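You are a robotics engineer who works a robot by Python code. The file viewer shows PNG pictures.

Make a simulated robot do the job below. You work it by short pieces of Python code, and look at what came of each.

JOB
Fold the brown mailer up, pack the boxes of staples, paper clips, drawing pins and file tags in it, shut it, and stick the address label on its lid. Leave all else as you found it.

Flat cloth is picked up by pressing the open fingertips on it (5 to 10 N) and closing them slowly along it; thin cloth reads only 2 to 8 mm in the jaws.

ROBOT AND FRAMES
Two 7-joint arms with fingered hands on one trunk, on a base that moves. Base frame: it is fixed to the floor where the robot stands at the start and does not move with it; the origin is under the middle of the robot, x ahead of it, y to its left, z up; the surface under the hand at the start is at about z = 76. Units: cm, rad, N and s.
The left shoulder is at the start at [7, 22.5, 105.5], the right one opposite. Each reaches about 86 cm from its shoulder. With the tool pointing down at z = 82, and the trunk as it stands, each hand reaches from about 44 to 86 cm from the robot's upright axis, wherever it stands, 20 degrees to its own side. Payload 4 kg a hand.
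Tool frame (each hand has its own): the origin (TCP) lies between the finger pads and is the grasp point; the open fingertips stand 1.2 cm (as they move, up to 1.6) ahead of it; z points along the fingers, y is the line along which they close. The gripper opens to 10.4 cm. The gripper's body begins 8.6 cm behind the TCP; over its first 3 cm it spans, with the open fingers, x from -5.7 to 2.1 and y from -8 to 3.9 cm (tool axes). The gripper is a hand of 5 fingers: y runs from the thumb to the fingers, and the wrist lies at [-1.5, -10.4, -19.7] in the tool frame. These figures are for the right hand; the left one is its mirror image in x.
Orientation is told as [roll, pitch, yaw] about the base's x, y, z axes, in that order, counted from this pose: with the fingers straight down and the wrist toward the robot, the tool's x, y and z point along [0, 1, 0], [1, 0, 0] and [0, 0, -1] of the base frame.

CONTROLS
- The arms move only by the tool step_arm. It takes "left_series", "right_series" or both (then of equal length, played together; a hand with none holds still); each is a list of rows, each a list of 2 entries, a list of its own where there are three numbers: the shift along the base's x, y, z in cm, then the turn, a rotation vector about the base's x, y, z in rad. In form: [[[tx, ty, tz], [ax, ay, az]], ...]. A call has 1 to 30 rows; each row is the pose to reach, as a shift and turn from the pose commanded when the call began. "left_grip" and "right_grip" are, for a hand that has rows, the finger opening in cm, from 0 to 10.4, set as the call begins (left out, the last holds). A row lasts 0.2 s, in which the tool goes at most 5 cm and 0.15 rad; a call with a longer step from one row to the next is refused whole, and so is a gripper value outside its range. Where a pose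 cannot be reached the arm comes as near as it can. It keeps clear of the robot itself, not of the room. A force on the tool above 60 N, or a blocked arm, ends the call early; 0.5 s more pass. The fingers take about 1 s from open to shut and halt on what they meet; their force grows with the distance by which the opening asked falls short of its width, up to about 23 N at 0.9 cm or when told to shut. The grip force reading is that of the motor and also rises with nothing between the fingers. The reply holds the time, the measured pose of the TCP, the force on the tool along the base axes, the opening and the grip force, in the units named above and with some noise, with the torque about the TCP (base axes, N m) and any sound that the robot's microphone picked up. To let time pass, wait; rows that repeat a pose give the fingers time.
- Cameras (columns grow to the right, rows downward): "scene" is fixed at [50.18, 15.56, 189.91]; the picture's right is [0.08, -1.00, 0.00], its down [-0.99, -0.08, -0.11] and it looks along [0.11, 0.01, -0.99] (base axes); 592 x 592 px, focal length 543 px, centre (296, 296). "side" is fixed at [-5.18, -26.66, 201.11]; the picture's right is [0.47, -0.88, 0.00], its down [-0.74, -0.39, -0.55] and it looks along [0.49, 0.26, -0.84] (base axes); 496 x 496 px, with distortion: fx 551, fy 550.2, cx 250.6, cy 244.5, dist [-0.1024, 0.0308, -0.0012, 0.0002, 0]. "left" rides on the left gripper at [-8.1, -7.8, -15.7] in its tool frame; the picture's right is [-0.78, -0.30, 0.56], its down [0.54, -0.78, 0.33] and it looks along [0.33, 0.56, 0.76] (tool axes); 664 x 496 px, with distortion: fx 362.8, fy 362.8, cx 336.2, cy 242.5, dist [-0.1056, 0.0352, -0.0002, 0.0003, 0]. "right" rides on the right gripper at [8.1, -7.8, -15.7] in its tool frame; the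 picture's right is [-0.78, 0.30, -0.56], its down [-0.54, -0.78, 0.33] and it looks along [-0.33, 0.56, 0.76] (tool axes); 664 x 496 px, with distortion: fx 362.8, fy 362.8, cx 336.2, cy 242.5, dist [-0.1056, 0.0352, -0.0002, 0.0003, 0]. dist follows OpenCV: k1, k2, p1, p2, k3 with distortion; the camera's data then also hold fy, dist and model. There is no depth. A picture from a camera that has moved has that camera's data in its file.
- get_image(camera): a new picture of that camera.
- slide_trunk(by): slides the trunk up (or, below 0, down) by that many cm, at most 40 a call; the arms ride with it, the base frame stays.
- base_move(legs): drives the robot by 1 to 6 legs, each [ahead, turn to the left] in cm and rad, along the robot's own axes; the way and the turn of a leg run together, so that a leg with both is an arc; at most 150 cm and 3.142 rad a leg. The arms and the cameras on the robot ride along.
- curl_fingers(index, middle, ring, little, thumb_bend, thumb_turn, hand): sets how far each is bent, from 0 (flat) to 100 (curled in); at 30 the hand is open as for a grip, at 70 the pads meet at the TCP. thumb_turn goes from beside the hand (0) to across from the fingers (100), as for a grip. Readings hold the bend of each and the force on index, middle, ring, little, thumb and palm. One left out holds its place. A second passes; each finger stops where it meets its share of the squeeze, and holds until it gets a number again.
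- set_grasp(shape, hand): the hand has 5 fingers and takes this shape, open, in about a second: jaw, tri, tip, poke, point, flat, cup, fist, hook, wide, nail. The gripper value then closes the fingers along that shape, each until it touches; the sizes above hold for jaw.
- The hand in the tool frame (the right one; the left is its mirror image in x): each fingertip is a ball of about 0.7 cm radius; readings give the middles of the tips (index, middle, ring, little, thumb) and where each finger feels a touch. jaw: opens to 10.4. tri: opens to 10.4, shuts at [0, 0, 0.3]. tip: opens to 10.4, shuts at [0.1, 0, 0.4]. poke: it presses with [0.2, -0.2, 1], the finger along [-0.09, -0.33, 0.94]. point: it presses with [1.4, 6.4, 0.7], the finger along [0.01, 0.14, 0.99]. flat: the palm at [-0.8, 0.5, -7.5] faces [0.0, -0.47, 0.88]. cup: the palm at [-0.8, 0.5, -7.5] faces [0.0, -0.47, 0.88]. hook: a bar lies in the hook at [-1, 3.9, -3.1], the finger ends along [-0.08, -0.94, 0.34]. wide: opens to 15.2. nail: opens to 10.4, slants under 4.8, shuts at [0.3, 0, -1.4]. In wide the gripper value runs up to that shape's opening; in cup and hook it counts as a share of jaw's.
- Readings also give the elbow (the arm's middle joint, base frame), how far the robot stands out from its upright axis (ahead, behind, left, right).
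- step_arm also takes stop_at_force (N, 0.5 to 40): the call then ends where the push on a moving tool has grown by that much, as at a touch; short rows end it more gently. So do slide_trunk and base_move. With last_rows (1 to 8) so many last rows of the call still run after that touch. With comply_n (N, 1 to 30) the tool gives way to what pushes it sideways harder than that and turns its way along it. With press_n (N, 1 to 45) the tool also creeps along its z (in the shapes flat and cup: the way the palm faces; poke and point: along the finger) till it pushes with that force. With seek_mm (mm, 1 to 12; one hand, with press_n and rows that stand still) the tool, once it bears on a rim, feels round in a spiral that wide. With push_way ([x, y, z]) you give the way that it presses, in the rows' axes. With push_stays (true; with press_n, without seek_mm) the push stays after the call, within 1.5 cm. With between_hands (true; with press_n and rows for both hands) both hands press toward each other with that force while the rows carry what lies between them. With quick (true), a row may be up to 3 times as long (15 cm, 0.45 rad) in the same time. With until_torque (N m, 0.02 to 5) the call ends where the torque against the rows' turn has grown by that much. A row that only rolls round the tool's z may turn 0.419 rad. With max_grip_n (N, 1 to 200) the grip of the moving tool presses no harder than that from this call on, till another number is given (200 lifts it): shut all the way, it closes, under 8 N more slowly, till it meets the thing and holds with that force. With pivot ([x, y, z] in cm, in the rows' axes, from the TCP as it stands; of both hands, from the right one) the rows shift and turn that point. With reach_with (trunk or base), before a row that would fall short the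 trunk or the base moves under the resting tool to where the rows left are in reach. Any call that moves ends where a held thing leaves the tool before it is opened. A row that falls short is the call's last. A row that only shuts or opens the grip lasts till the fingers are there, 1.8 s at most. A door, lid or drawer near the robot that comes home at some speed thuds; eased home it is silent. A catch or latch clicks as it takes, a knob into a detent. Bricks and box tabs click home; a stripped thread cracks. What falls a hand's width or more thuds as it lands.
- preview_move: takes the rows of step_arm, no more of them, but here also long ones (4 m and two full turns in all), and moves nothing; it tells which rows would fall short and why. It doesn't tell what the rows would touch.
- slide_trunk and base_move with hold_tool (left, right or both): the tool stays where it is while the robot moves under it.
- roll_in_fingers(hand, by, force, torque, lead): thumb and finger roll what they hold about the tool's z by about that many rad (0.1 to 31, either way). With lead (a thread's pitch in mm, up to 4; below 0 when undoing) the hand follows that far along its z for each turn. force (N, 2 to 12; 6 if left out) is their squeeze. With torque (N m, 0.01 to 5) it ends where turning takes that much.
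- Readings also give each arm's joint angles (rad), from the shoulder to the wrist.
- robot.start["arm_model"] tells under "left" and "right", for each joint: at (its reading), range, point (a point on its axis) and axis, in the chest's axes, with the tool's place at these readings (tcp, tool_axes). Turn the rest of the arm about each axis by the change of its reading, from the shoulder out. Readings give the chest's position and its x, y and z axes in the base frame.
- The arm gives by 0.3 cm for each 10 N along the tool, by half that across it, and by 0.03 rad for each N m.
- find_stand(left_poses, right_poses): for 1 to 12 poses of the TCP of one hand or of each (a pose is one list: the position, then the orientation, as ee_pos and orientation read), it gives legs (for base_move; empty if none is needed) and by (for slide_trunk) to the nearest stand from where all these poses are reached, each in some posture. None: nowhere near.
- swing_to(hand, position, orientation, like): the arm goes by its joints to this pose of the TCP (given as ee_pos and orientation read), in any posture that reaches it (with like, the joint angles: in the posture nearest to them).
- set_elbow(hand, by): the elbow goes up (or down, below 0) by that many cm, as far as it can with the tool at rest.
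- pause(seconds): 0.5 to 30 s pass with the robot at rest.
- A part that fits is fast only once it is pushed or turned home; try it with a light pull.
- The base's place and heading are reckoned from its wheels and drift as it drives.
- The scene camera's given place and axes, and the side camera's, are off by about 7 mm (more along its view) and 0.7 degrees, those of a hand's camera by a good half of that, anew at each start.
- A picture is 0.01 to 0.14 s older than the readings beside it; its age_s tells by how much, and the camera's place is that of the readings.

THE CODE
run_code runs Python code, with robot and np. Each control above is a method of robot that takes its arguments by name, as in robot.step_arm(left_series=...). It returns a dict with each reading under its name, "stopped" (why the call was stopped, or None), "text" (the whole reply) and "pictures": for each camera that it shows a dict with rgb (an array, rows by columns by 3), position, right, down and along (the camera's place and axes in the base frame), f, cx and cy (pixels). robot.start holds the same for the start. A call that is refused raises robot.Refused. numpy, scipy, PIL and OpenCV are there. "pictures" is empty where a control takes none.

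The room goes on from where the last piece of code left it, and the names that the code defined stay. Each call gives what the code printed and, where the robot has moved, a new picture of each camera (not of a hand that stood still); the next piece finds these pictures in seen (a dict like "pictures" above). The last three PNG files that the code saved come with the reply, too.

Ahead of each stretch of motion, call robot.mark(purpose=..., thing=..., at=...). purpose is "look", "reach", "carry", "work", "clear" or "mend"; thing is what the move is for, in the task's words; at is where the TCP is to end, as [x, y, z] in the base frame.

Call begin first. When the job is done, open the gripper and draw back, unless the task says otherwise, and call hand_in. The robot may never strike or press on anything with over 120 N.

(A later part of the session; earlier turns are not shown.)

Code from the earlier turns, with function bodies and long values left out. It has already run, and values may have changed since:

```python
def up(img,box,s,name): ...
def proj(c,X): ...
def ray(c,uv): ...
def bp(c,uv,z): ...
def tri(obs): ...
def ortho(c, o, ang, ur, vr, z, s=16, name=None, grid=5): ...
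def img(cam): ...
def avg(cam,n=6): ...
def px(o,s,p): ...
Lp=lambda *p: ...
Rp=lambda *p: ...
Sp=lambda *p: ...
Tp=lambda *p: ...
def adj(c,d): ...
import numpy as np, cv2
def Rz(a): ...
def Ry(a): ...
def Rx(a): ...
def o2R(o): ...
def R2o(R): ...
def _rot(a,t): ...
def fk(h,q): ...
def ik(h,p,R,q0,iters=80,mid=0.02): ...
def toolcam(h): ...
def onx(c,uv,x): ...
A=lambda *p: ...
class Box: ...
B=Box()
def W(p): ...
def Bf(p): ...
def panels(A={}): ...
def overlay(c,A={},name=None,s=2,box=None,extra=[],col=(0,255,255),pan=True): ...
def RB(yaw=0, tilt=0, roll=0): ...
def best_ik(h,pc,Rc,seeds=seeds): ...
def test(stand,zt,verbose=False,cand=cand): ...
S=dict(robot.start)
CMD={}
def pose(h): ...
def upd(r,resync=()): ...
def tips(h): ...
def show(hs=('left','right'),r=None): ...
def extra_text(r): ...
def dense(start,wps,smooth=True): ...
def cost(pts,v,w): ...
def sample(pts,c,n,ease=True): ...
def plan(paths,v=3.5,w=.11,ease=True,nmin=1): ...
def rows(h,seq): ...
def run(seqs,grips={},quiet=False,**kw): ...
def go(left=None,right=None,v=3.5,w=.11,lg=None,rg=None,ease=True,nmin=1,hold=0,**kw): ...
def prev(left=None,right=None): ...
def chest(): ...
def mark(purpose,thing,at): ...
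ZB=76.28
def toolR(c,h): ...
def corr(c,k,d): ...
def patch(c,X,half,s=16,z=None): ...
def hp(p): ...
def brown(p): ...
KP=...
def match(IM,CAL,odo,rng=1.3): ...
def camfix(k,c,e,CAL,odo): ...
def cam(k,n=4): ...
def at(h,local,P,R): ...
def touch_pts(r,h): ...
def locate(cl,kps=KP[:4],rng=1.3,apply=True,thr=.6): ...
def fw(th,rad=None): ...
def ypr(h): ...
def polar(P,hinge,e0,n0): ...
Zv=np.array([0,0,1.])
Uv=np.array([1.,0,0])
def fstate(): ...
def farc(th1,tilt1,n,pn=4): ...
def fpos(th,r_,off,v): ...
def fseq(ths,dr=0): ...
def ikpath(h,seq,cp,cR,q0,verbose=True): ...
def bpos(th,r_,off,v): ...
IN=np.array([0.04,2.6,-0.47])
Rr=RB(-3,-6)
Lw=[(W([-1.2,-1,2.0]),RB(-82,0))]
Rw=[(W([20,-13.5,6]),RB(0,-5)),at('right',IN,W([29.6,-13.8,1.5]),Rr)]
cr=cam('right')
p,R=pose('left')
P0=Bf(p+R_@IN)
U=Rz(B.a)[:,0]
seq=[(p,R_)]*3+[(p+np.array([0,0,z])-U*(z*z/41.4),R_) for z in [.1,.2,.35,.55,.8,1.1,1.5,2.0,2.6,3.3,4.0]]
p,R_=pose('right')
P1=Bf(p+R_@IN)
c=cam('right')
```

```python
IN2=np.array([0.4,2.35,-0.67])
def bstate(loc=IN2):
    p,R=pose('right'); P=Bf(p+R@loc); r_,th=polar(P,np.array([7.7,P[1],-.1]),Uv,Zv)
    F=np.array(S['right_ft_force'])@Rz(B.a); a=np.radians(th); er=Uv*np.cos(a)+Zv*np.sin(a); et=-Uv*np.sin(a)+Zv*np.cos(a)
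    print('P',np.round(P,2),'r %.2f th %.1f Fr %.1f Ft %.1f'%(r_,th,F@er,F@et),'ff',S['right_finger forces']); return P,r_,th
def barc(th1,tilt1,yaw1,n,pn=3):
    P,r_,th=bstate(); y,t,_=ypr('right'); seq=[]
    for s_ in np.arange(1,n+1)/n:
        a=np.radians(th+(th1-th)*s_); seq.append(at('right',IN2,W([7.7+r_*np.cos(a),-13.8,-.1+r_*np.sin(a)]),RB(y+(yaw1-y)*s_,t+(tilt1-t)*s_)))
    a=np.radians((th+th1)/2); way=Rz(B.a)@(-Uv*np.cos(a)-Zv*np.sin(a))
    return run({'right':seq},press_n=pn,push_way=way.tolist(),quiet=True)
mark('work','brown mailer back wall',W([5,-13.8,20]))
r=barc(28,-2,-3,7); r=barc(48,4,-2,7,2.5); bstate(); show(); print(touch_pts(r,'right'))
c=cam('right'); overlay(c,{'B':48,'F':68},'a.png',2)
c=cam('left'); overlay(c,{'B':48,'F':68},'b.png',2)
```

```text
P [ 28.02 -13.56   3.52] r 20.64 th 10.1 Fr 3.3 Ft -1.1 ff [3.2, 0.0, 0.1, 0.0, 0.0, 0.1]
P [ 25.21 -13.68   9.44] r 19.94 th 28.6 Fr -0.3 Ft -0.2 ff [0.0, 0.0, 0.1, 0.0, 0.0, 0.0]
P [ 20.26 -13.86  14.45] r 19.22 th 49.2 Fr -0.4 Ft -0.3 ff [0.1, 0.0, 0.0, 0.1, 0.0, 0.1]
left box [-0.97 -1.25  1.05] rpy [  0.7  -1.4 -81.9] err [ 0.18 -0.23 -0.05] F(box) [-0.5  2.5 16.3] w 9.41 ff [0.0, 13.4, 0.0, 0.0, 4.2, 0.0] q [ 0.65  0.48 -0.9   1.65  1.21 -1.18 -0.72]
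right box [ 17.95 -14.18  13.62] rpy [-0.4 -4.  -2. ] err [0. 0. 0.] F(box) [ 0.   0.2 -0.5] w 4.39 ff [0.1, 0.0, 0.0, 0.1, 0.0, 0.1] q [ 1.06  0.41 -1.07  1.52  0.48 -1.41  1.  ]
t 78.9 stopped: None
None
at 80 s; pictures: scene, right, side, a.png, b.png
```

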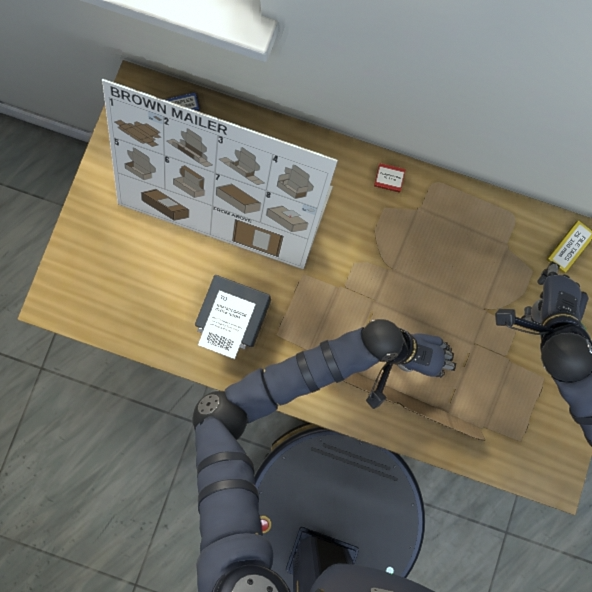

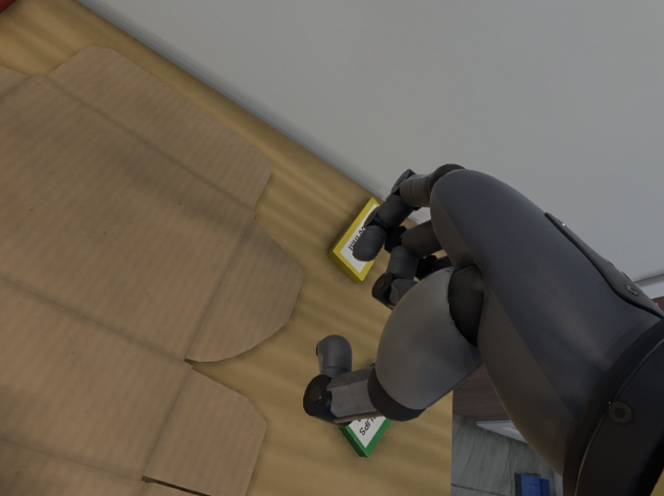

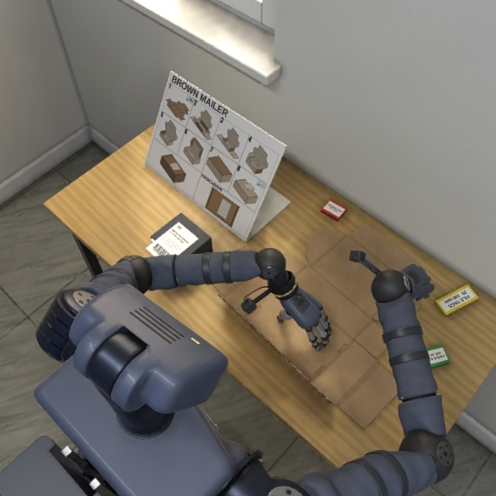

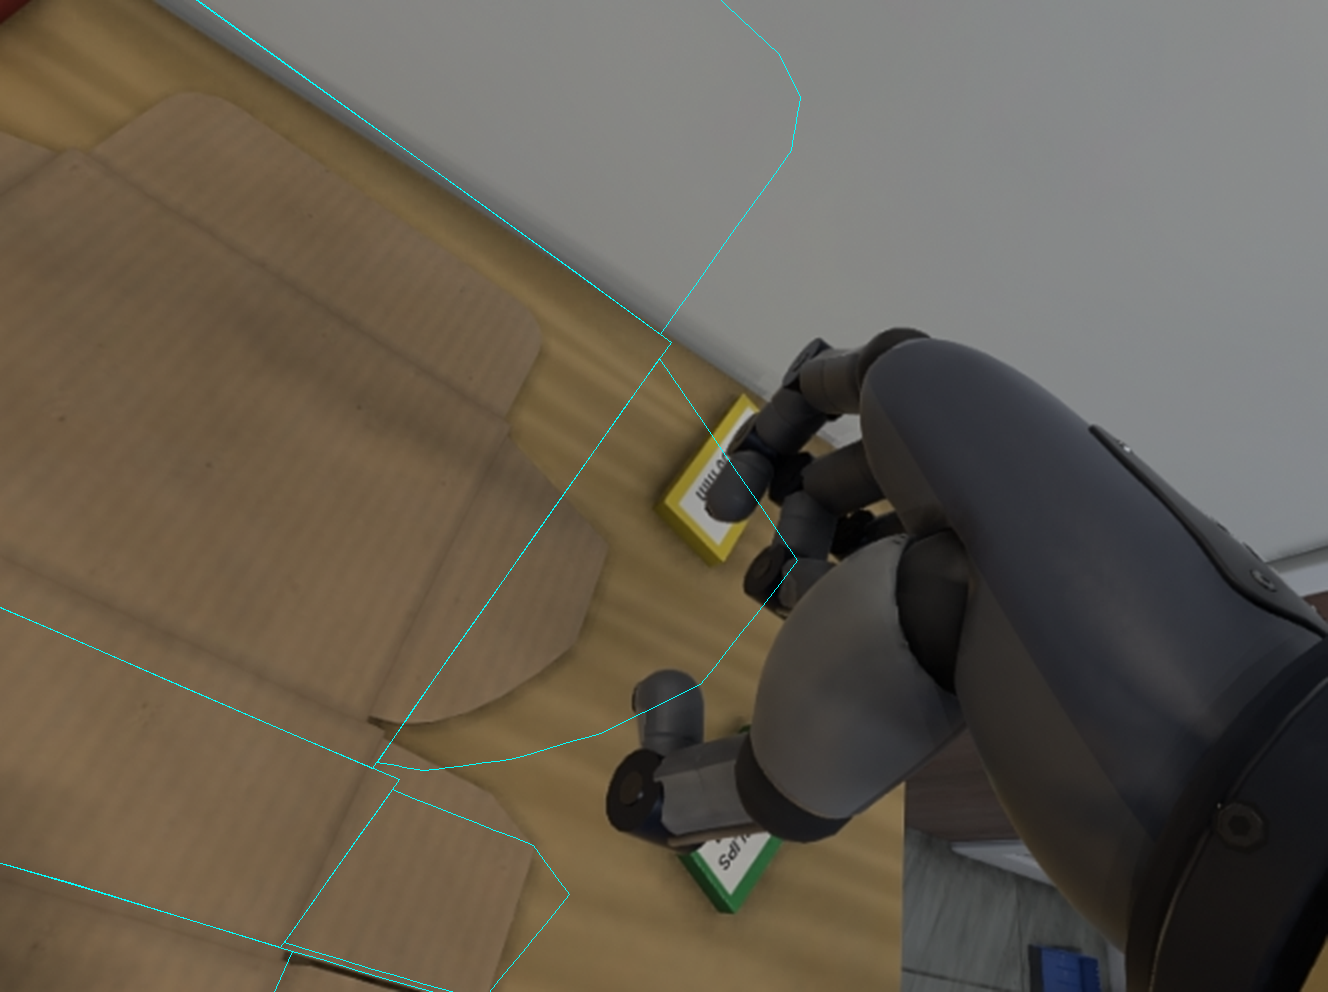

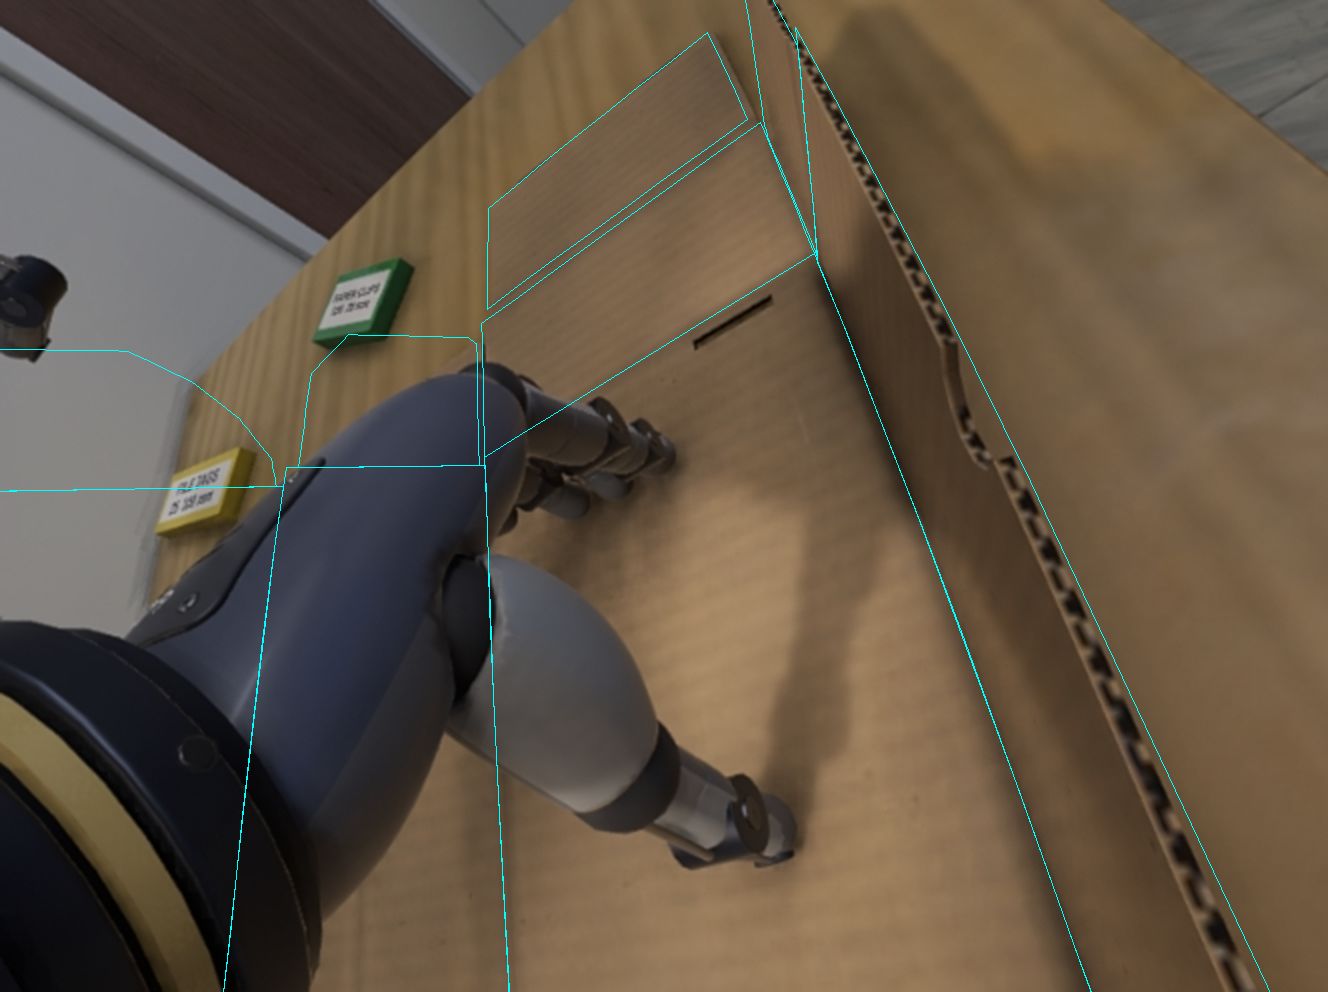

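```python
cr=cam('right'); cs_=cam('scene'); cd=cam('side')
locate([cr,cam('left'),cs_],KP[:6]+KP[8:10],apply=False)
overlay(cr,{'B':0,'F':68},'a.png',3,(0,20,400,496))
overlay(cs_,{'B':0,'F':68},'b.png',5,(340,170,560,380))
```

```text
locate n 4 shift [-0.04  0.08 -0.07] res 0.15
at 83 s; pictures: a.png, b.png
```

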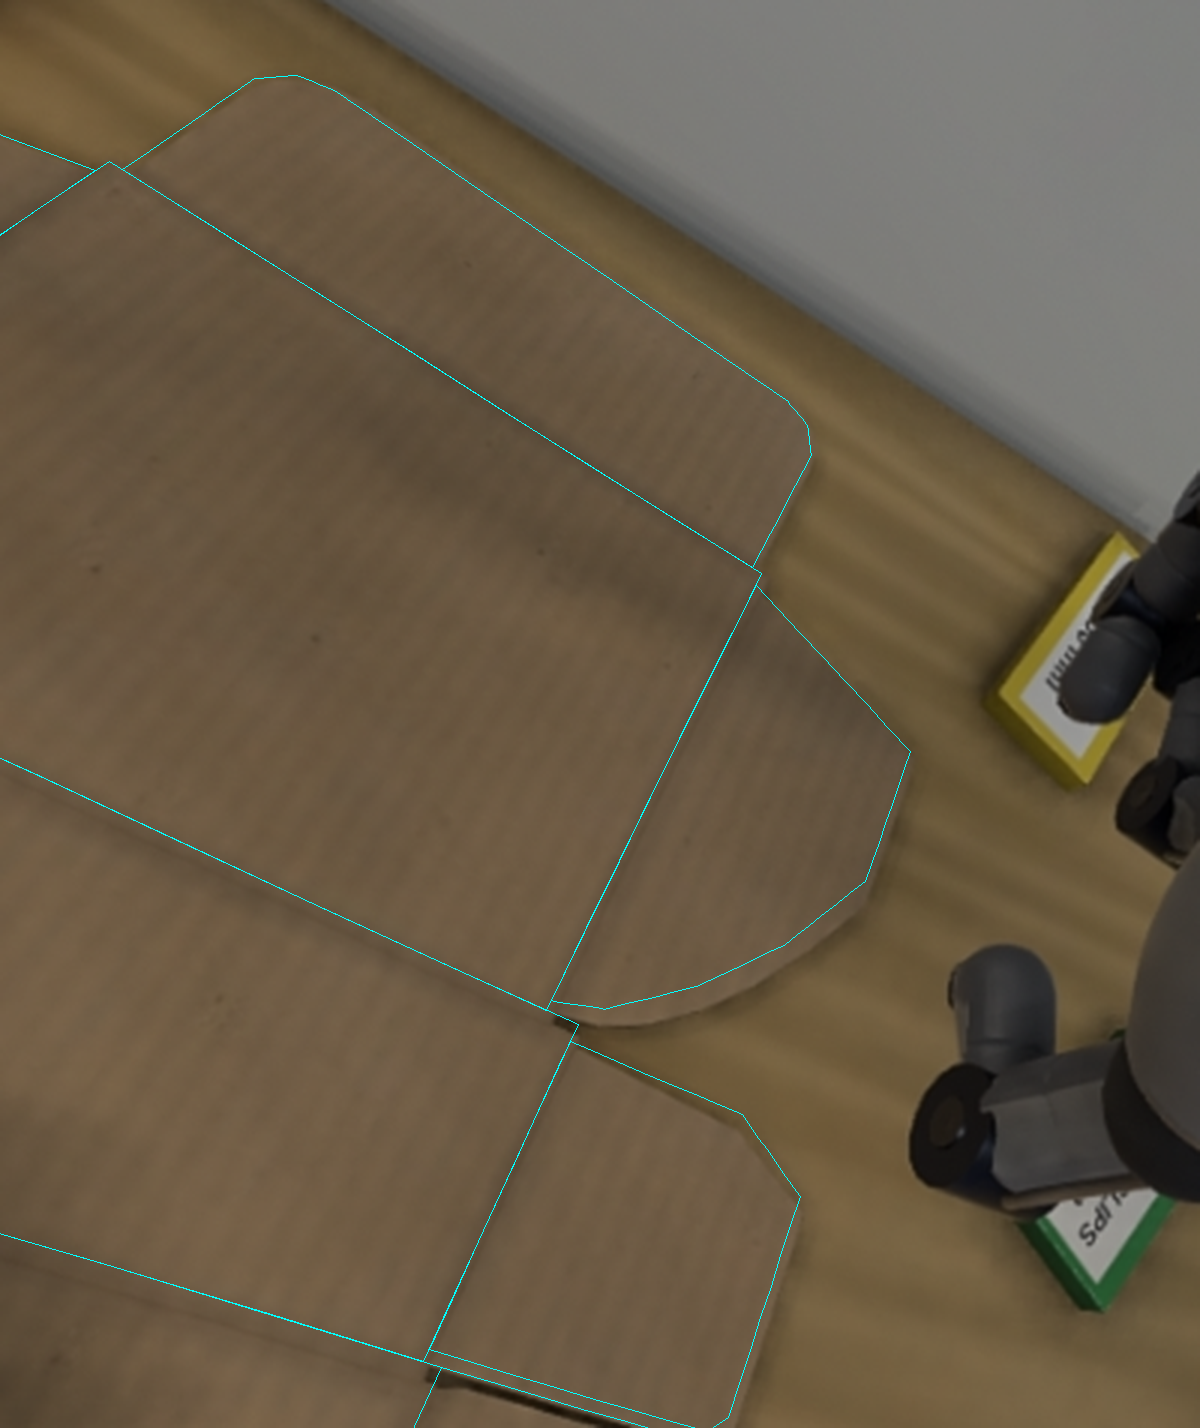

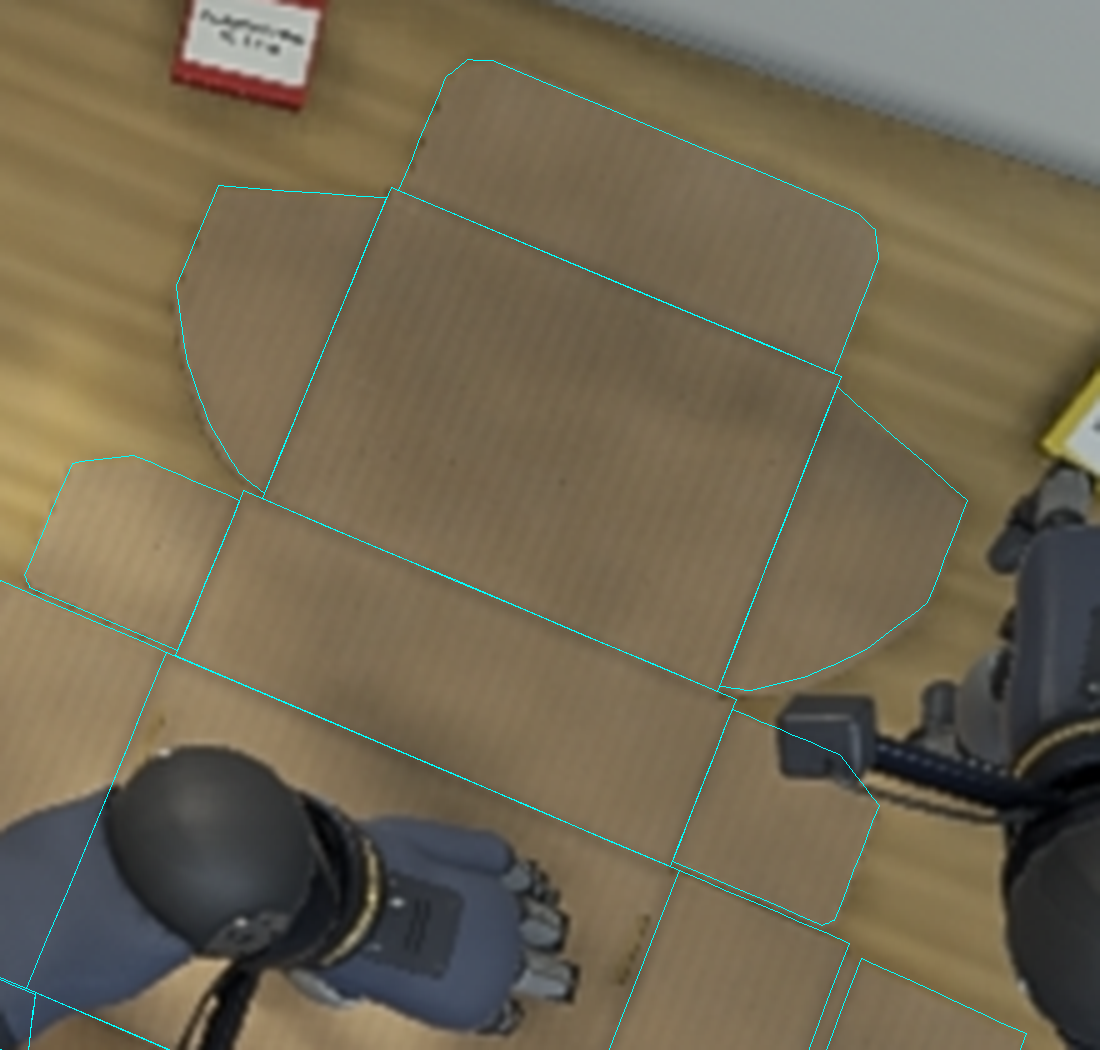

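```python
mark('mend','brown mailer lid',at('right',IN,W([28.5,-13.8,-.3]),Rr)[0])
r=upd(robot.curl_fingers(middle=0,hand='right')); print(S['right_fingertips'],S['right_bend'],extra_text(r))
CMD['right']=pose('right')
pp,RR=at('right',IN,W([29.3,-13.8,-.38]),Rr); print(Bf(pp+np.array(S['right_fingertips'])@RR.T))
```

```text
[[0.2, 3.05, -1.3], [-0.89, 0.36, -2.55], [-2.46, -0.77, -5.61], [-3.55, -0.8, -6.11], [0.09, -2.96, -1.48]] [60.0, 81.0, 95.0, 96.0, 40.0, 100.0] ['left_mean force: [-0.18, 2.03, 17.66]', 'left_still pressing with: 18', 'left_touch: [-, [0.81, 6.22, 1.09], -, -, [-0.4, -6.27, 0.76]]', 'right_mean force: [-0.05, 0.12, -0.17]']
[[ 29.841935   -13.66818203   0.39841536]
 [ 27.24377278 -14.62351398   1.9227493 ]
 [ 26.35875447 -16.14928672   5.08410346]
 [ 26.32410612 -17.23896673   5.58450026]
 [ 23.88608217 -13.46619997   1.20564537]]
at 85 s; pictures: scene, side
```

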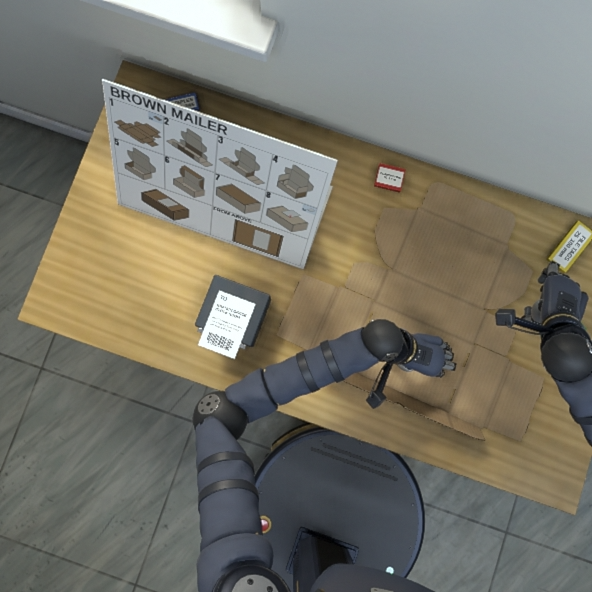

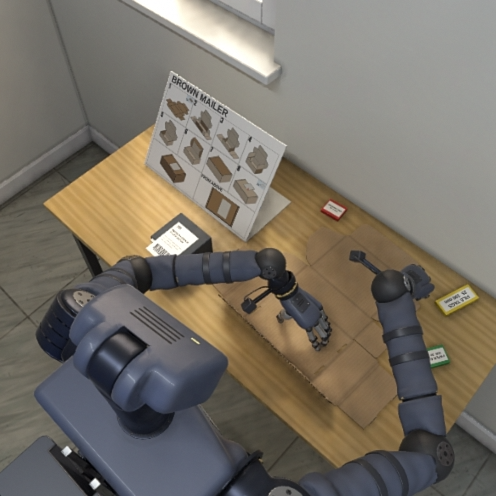

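```python
print(S['right_finger forces'],S['right_shape'],S['right_grip_force'])
r=upd(robot.pause(seconds=1)); print(S['right_fingertips'],S['right_bend'],S['right_finger forces'],extra_text(r))
c=cam('right'); up(c['rgb'],(280,130,520,450),4,'a.png')
```

```text
[0.1, 0.0, 0.0, 0.1, 0.0, 0.0] fingers 0.1
[[0.09, 2.91, -1.46], [-1.12, 8.23, -0.67], [-2.46, -0.77, -5.61], [-3.55, -0.8, -6.11], [0.09, -2.96, -1.48]] [62.0, 17.0, 95.0, 96.0, 40.0, 100.0] [0.0, 0.0, 0.1, 0.0, 0.0, 0.0] ['left_mean force: [0.18, 1.81, 17.7]', 'left_still pressing with: 18', 'left_touch: [-, [0.72, 6.16, 1.17], -, -, [-0.35, -6.19, 0.82]]', 'right_mean force: [0.04, 0.31, -0.07]']
at 88 s; pictures: scene, side, a.png
```

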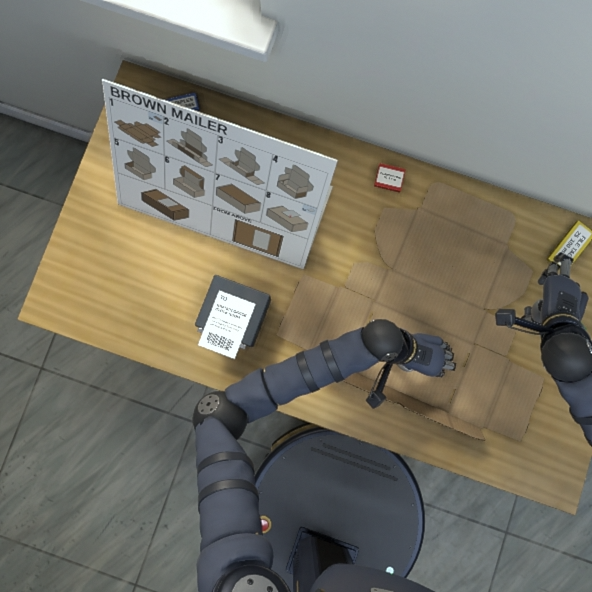

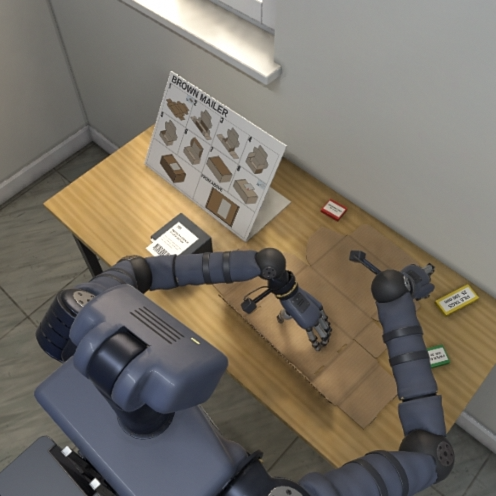

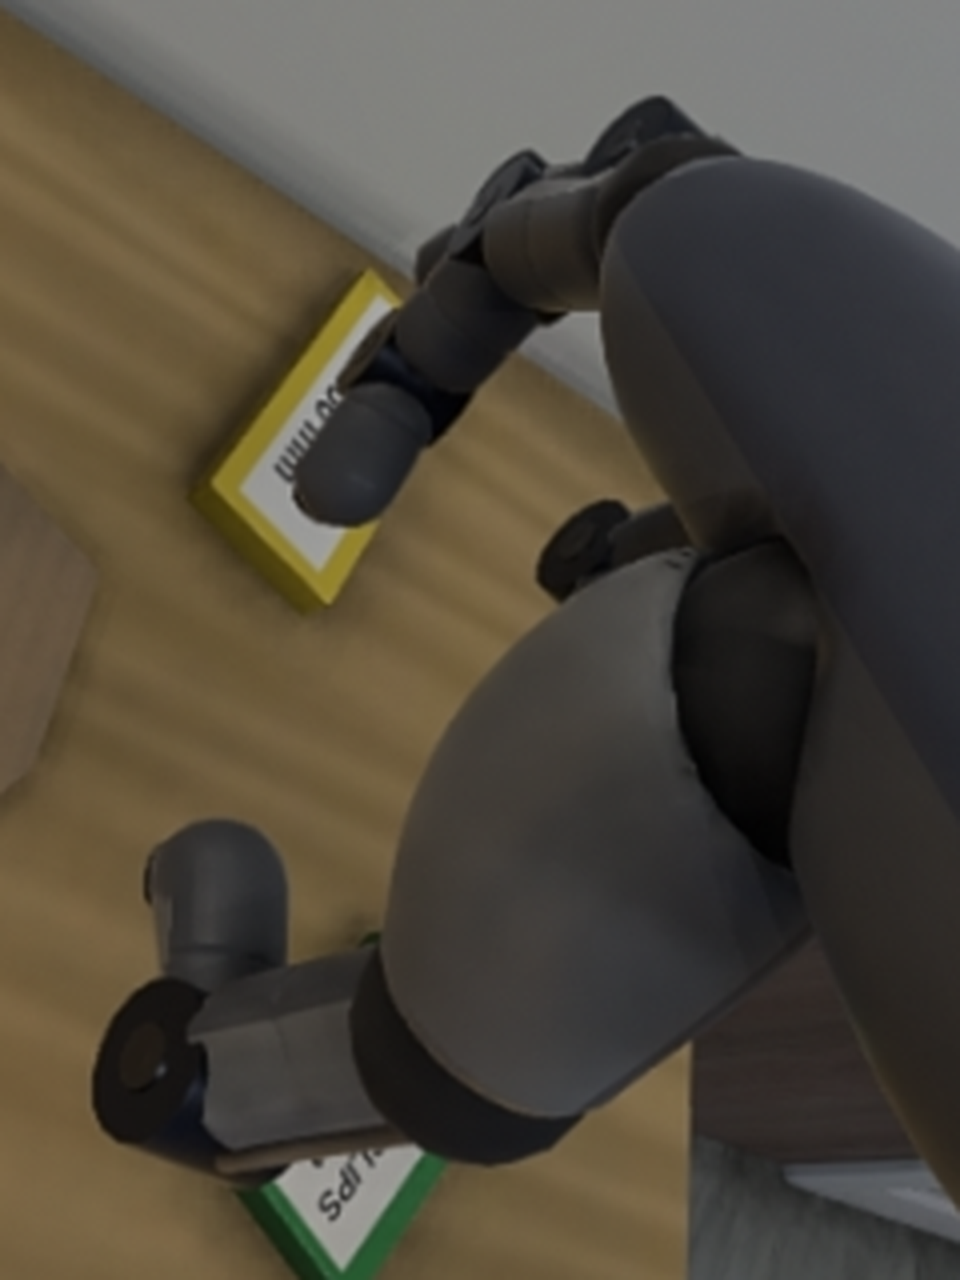

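```python
CMD['right']=pose('right')
Rr=RB(-3,-5)
r=go(right=[at('right',IN,W([27.5,-13.8,5]),Rr),at('right',IN,W([29.2,-13.8,1.6]),Rr),at('right',IN,W([29.2,-13.8,.5]),Rr)],v=2.6,hold=2)
show(('right',)); print(S['right_fingertips'],S['right_bend']); print(Bf(tips('right')))
```

```text
> ['left_mean force: [0.42, 1.62, 18.01]', 'left_still pressing with: 18', 'left_touch: [-, [0.74, 6.17, 1.2], -, -, [-0.5, -6.18, 0.83]]', 'right_mean force: [0.19, 0.03, -0.29]', "right joints allow a turn about the tool's z of: [0.175, -0.524]"]
right box [ 26.8  -13.57   0.1 ] rpy [ 0.   4.9 -2.9] err [ 0.23  0.14 -0.16] F(box) [-0.3  0.4 -0.1] w 4.41 ff [0.0, 0.0, 0.1, 0.0, 0.0, 0.1] q [ 1.13  0.02 -1.04  0.47  0.59 -0.92  0.65]
t 91.6 stopped: None
[[0.09, 2.91, -1.46], [-1.15, 10.56, -2.04], [-2.46, -0.77, -5.61], [-3.55, -0.8, -6.11], [0.09, -2.96, -1.48]] [62.0, 0.0, 95.0, 96.0, 40.0, 100.0]
[[ 29.82454479 -13.63187905   1.30465262]
 [ 37.42263812 -15.26258439   1.22541977]
 [ 26.38852778 -16.00926979   5.75540541]
 [ 26.34582526 -17.09851127   6.25613437]
 [ 23.98560705 -13.33288068   1.82877666]]
at 92 s; pictures: scene, right, side
```

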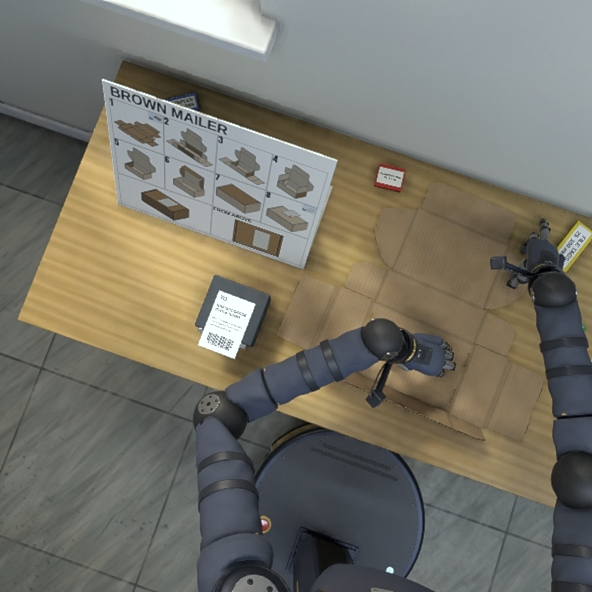

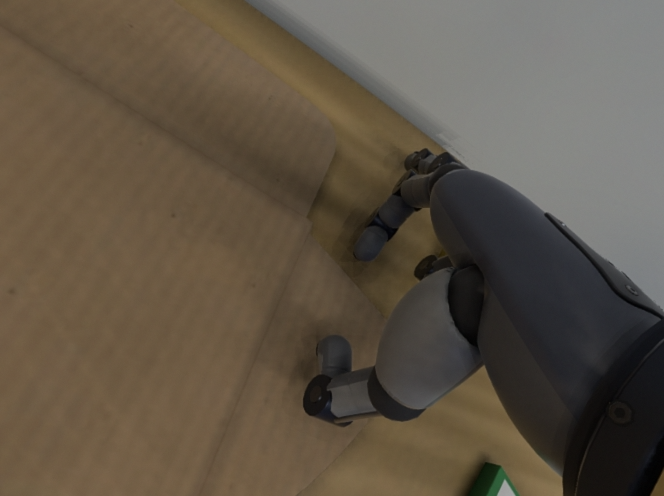

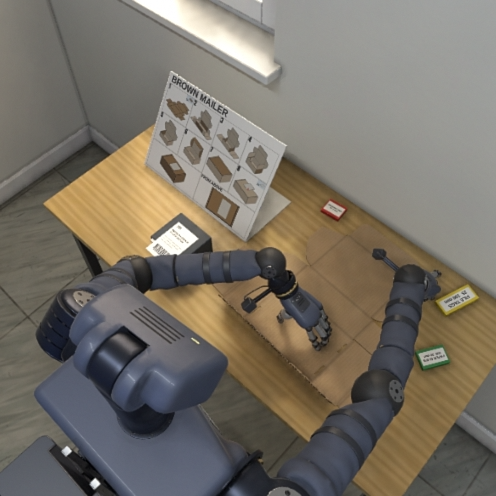

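```python
Rr=RB(-3,-4.3)
CMD['right']=pose('right')
seq=[at('right',IN,W([29.1,-13.8,z]),Rr) for z in(.15,-.1,-.25,-.33,-.36)]+[at('right',IN,W([u,-13.8,-.36]),Rr) for u in np.linspace(28.95,28.4,4)]
r=run({'right':seq[:3]},quiet=True)
r=run({'right':seq[3:]+[seq[-1]]*2},press_n=2,push_way=[0,0,-1])
show(('right',)); p,R_=pose('right'); print(Bf(p+R_@IN),S['right_fingertips'][0])
ff=S['right_finger forces']
if ff[0]>1.2 and ff[1]<.8 and ff[4]<.8:
    p,R_=CMD['right']
    mark('work','brown mailer back wall',p+[0,0,5])
    seq=[(p,R_)]*4+[(p+np.array([0,0,z])-U*(z*z/39),R_) for z in [.1,.2,.35,.55,.8,1.1,1.5,1.9,2.4,2.9,3.4,3.9,4.4,4.8]]
    r=run({'right':seq},press_n=5.5,push_way=(-U*.99-Zv*.12).tolist())
    bstate(); show()
```

```text
> ['left_mean force: [0.48, 1.21, 17.59]', 'left_still pressing with: 18', 'left_touch: [-, [0.85, 6.23, 1.26], -, -, [-0.5, -6.19, 0.85]]', 'right_mean force: [2.0, -0.24, 2.88]', 'right_touch: [[0.45, 2.74, -0.61], -, -, -, -]', "right joints allow a turn about the tool's z of: [0.349, -0.524]"]
right box [ 25.75 -13.66  -0.79] rpy [ 0.2  4.3 -2.9] err [0. 0. 0.] F(box) [ 2.  -0.2  2.1] w 4.55 ff [3.3, 0.0, 0.0, 0.1, 0.0, 0.1] q [ 1.08  0.07 -1.05  0.61  0.55 -0.95  0.72]
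t 96.2 stopped: None
[ 28.37950475 -13.75515306  -0.51598269] [0.08, 3.0, -1.44]
  > ['left_still pressing with: 18', 'left_touch: [-, [0.79, 6.14, 1.1], -, -, [-0.43, -6.34, 0.81]]', 'right_touch: [[0.43, 3.26, -0.46], -, -, -, -]', "right joints allow a turn about the tool's z of: [0.698, -0.873]"]
P [ 27.08 -13.54   4.43] r 19.90 th 13.1 Fr 4.9 Ft 0.3 ff [4.1, 0.0, 0.0, 0.0, 0.1, 0.0]
left box [-1.04 -1.18  0.98] rpy [  0.3  -1.5 -81.9] err [ 0.11 -0.16 -0.12] F(box) [-1.5  2.6 18.1] w 9.32 ff [0.0, 13.5, 0.0, 0.0, 4.9, 0.1] q [ 0.65  0.48 -0.9   1.64  1.21 -1.19 -0.72]
right box [ 24.66 -13.81   3.94] rpy [ 0.1  4.5 -3.1] err [0. 0. 0.] F(box) [ 4.7 -1.   1.4] w 4.92 ff [4.1, 0.0, 0.0, 0.0, 0.1, 0.0] q [ 1.08  0.16 -1.03  0.86  0.54 -1.12  0.77]
t 100.4 stopped: None
at 100 s; pictures: scene, right, side
```

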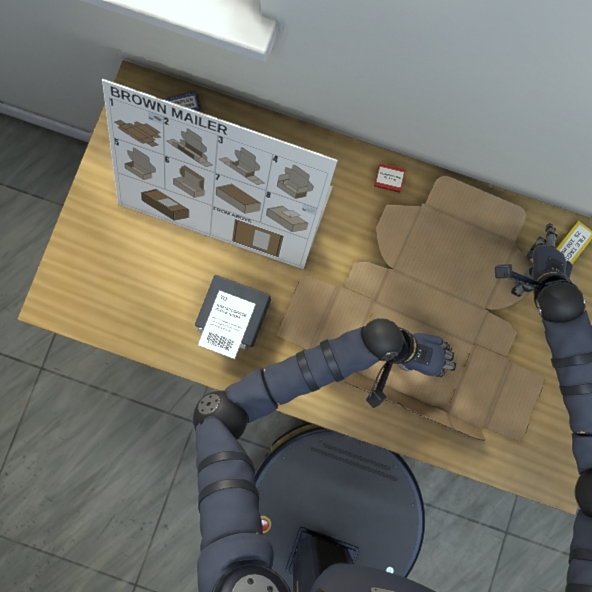

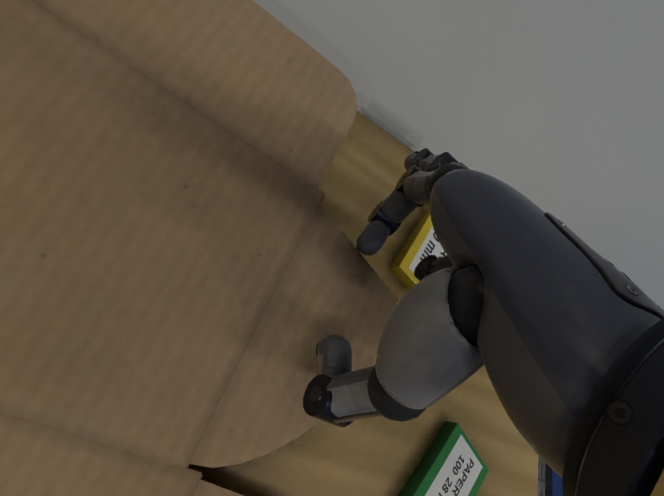

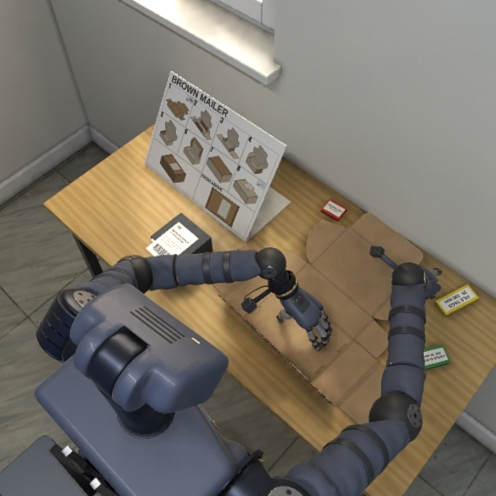

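```python
print(S['right_fingertips'],S['right_bend'])
r=upd(robot.curl_fingers(middle=50,hand='right')); print(S['right_fingertips'],S['right_bend'],S['right_finger forces'],extra_text(r))
if abs(S['right_bend'][1]-50)>3:
    r=upd(robot.pause(seconds=.7)); print(S['right_fingertips'],S['right_bend'],S['right_finger forces'],extra_text(r))
show()
c=cam('right'); up(c['rgb'],(280,130,480,330),5,'a.png')
```

```text
[[-0.04, 3.38, -1.3], [-1.15, 10.56, -2.04], [-2.46, -0.77, -5.61], [-3.55, -0.8, -6.11], [0.09, -2.96, -1.48]] [56.0, 0.0, 95.0, 96.0, 40.0, 100.0]
[[0.05, 3.44, -1.36], [-1.31, 6.32, 0.62], [-2.46, -0.77, -5.61], [-3.55, -0.8, -6.11], [0.09, -2.96, -1.48]] [56.0, 27.0, 95.0, 96.0, 40.0, 100.0] [4.8, 0.1, 0.0, 0.0, 0.0, 0.0] ['left_mean force: [-1.35, 2.47, 18.5]', 'left_still pressing with: 18', 'left_touch: [-, [0.94, 6.2, 1.15], -, -, [-0.4, -6.21, 0.82]]', 'right_mean force: [4.21, -2.25, -0.26]', 'right_touch: [[0.39, 3.3, -0.43], -, -, -, -]']
[[0.05, 3.44, -1.36], [-1.17, 4.17, 0.74], [-2.46, -0.77, -5.61], [-3.55, -0.8, -6.11], [0.09, -2.96, -1.48]] [56.0, 42.0, 95.0, 96.0, 40.0, 100.0] [5.1, 0.1, 0.1, 0.0, 0.0, 0.0] ['left_mean force: [-1.29, 1.89, 18.91]', 'left_still pressing with: 18', 'left_touch: [-, [0.85, 6.19, 1.11], -, -, [-0.34, -6.23, 0.75]]', 'right_mean force: [4.23, -2.97, -0.04]', 'right_touch: [[0.32, 3.16, -0.46], -, -, -, -]']
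left box [-1.03 -1.21  0.95] rpy [  0.3  -1.5 -81.8] err [ 0.12 -0.19 -0.15] F(box) [-1.7  1.  18.7] w 9.38 ff [0.0, 13.1, 0.0, 0.0, 5.2, 0.1] q [ 0.65  0.48 -0.9   1.65  1.21 -1.19 -0.72]
right box [ 24.75 -13.81   3.85] rpy [ 0.1  4.5 -3.1] err [ 0.09 -0.   -0.09] F(box) [ 5.1 -2.   0.2] w 4.87 ff [5.1, 0.1, 0.1, 0.0, 0.0, 0.0] q [ 1.08  0.17 -1.03  0.85  0.54 -1.12  0.77]
t 104.4 stopped: None
at 104 s; pictures: scene, side, a.png
```

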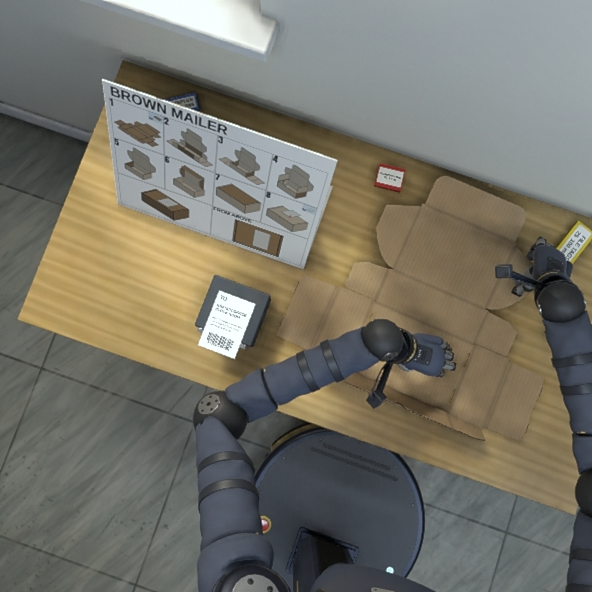

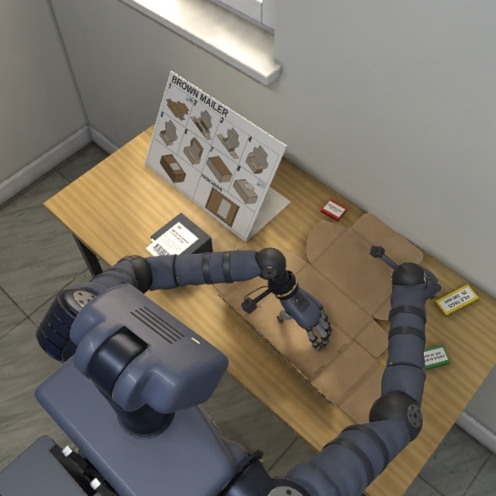

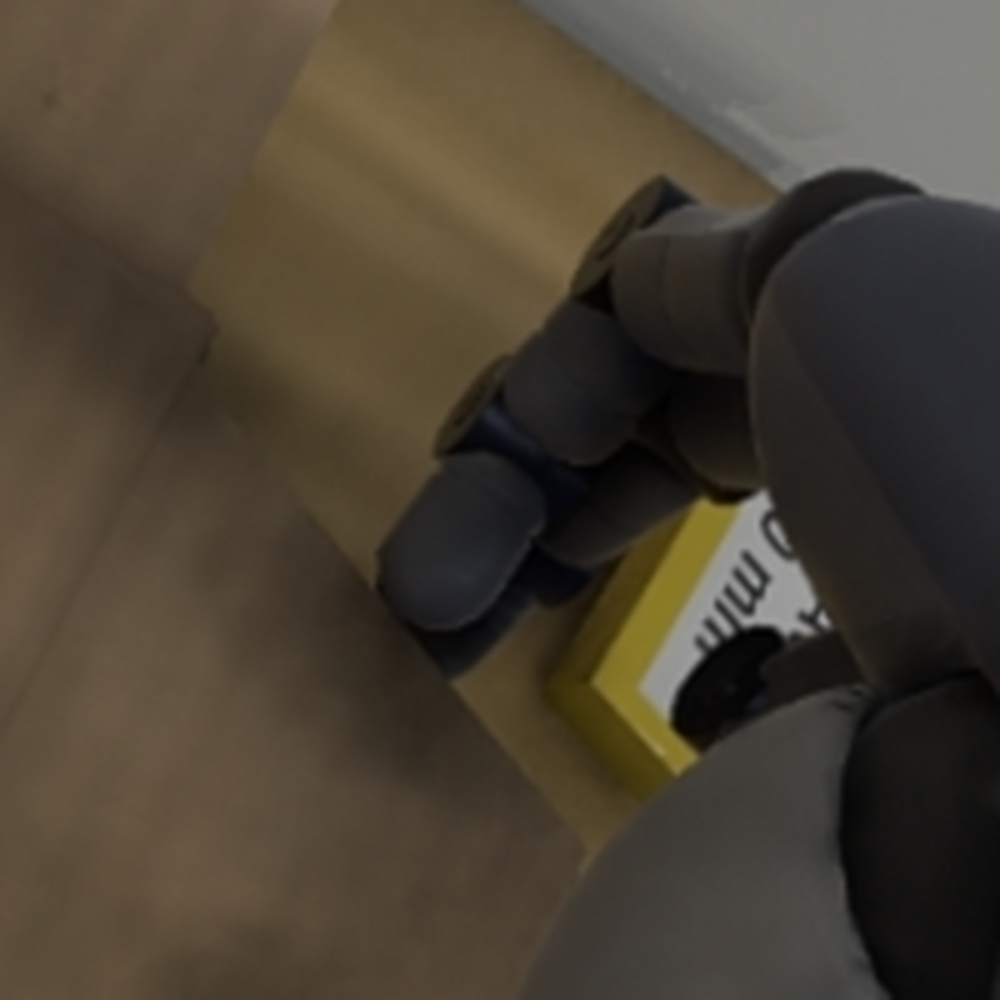

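```python
r=upd(robot.curl_fingers(middle=54,hand='right')); print(S['right_fingertips'],S['right_bend'],S['right_finger forces'],extra_text(r))
show(('right',))
c=cam('right'); up(c['rgb'],(280,130,480,330),5,'a.png')
```

```text
[[0.27, 3.27, -1.33], [-1.09, 2.61, 0.29], [-2.46, -0.77, -5.61], [-3.55, -0.8, -6.11], [0.09, -2.96, -1.48]] [58.0, 56.0, 95.0, 96.0, 40.0, 100.0] [7.3, 3.3, 0.0, 0.0, 0.0, 0.0] ['left_mean force: [-1.19, 2.3, 18.45]', 'left_still pressing with: 18', 'left_touch: [-, [0.95, 6.19, 1.13], -, -, [-0.48, -6.24, 0.72]]', 'right_mean force: [4.97, -3.68, 0.42]', 'right_touch: [[0.4, 3.18, -0.67], [-0.92, 2.65, -0.34], -, -, -]']
right box [ 24.81 -13.9    4.02] rpy [ 0.1  4.2 -3.3] err [ 0.15 -0.1   0.08] F(box) [ 6.7 -3.3  0.4] w 4.75 ff [7.3, 3.3, 0.0, 0.0, 0.0, 0.0] q [ 1.08  0.17 -1.03  0.85  0.54 -1.12  0.77]
t 107.7 stopped: None
at 108 s; pictures: scene, side, a.png
```

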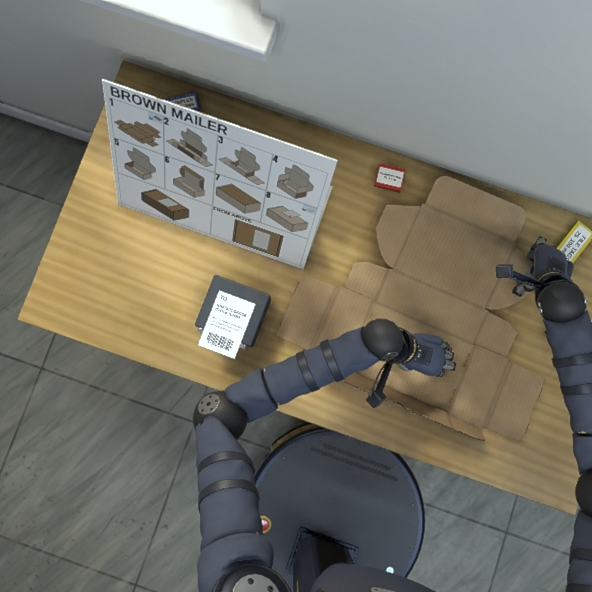

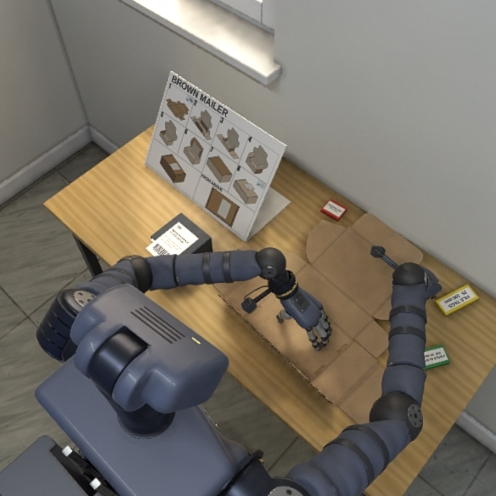

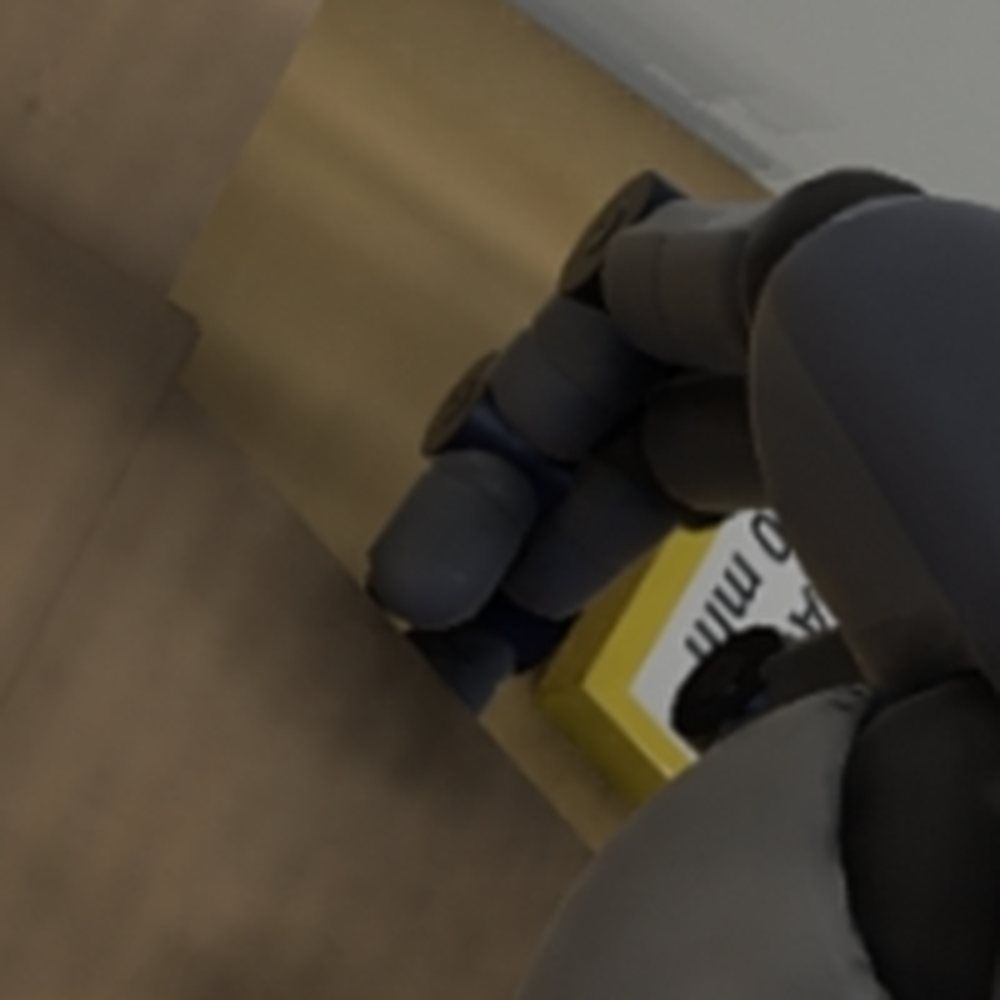

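```python
CMD['right']=pose('right')
IN2=np.array([0.3,3.1,-0.55])
def barc(th1,tilt1,yaw1,n,pn=3):
    P,r_,th=bstate(IN2); y,t,_=ypr('right'); seq=[]
    for s_ in np.arange(1,n+1)/n:
        s_=s_**1.2
        a=np.radians(th+(th1-th)*s_); seq.append(at('right',IN2,W([7.7+r_*np.cos(a),P[1],-.1+r_*np.sin(a)]),RB(y+(yaw1-y)*s_,t+(tilt1-t)*s_)))
    a=np.radians((th+th1)/2); way=Rz(B.a)@(-Uv*np.cos(a)-Zv*np.sin(a))
    r=run({'right':seq},press_n=pn,push_way=way.tolist(),quiet=True); print(touch_pts(r,'right')); return r
mark('work','brown mailer back wall',W([20,-13.8,13]))
r=barc(40,4,-3,13,4.5); bstate(IN2); show(); print(S['right_fingertips'])
c=cam('right'); overlay(c,{'B':40,'F':68},'a.png',2)
```

```text
P [ 27.96 -13.79   4.34] r 20.74 th 12.4 Fr 6.7 Ft -1.0 ff [7.3, 3.3, 0.0, 0.0, 0.0, 0.0]
right_touch: [-, [-0.88, 2.75, -0.15], -, -, -]
P [ 23.55 -13.55  13.12] r 20.64 th 39.8 Fr 1.9 Ft -1.6 ff [0.0, 2.0, 0.1, 0.0, 0.0, 0.1]
left box [-0.92 -1.18  1.02] rpy [  0.3  -1.4 -81.7] err [ 0.23 -0.17 -0.08] F(box) [-2.4  2.1 18.4] w 9.28 ff [0.0, 13.9, 0.0, 0.1, 4.9, 0.0] q [ 0.65  0.48 -0.9   1.64  1.21 -1.19 -0.72]
right box [ 20.48 -13.7   12.37] rpy [-0.2 -3.7 -2.8] err [0. 0. 0.] F(box) [ 2.5 -2.7  0. ] w 4.44 ff [0.0, 2.0, 0.1, 0.0, 0.0, 0.1] q [ 1.04  0.34 -1.01  1.38  0.43 -1.37  0.94]
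t 110.9 stopped: None
[[0.19, 2.9, -1.46], [-0.98, 2.75, 0.61], [-2.46, -0.77, -5.61], [-3.55, -0.8, -6.11], [0.09, -2.96, -1.48]]
at 111 s; pictures: scene, right, side, a.png
```

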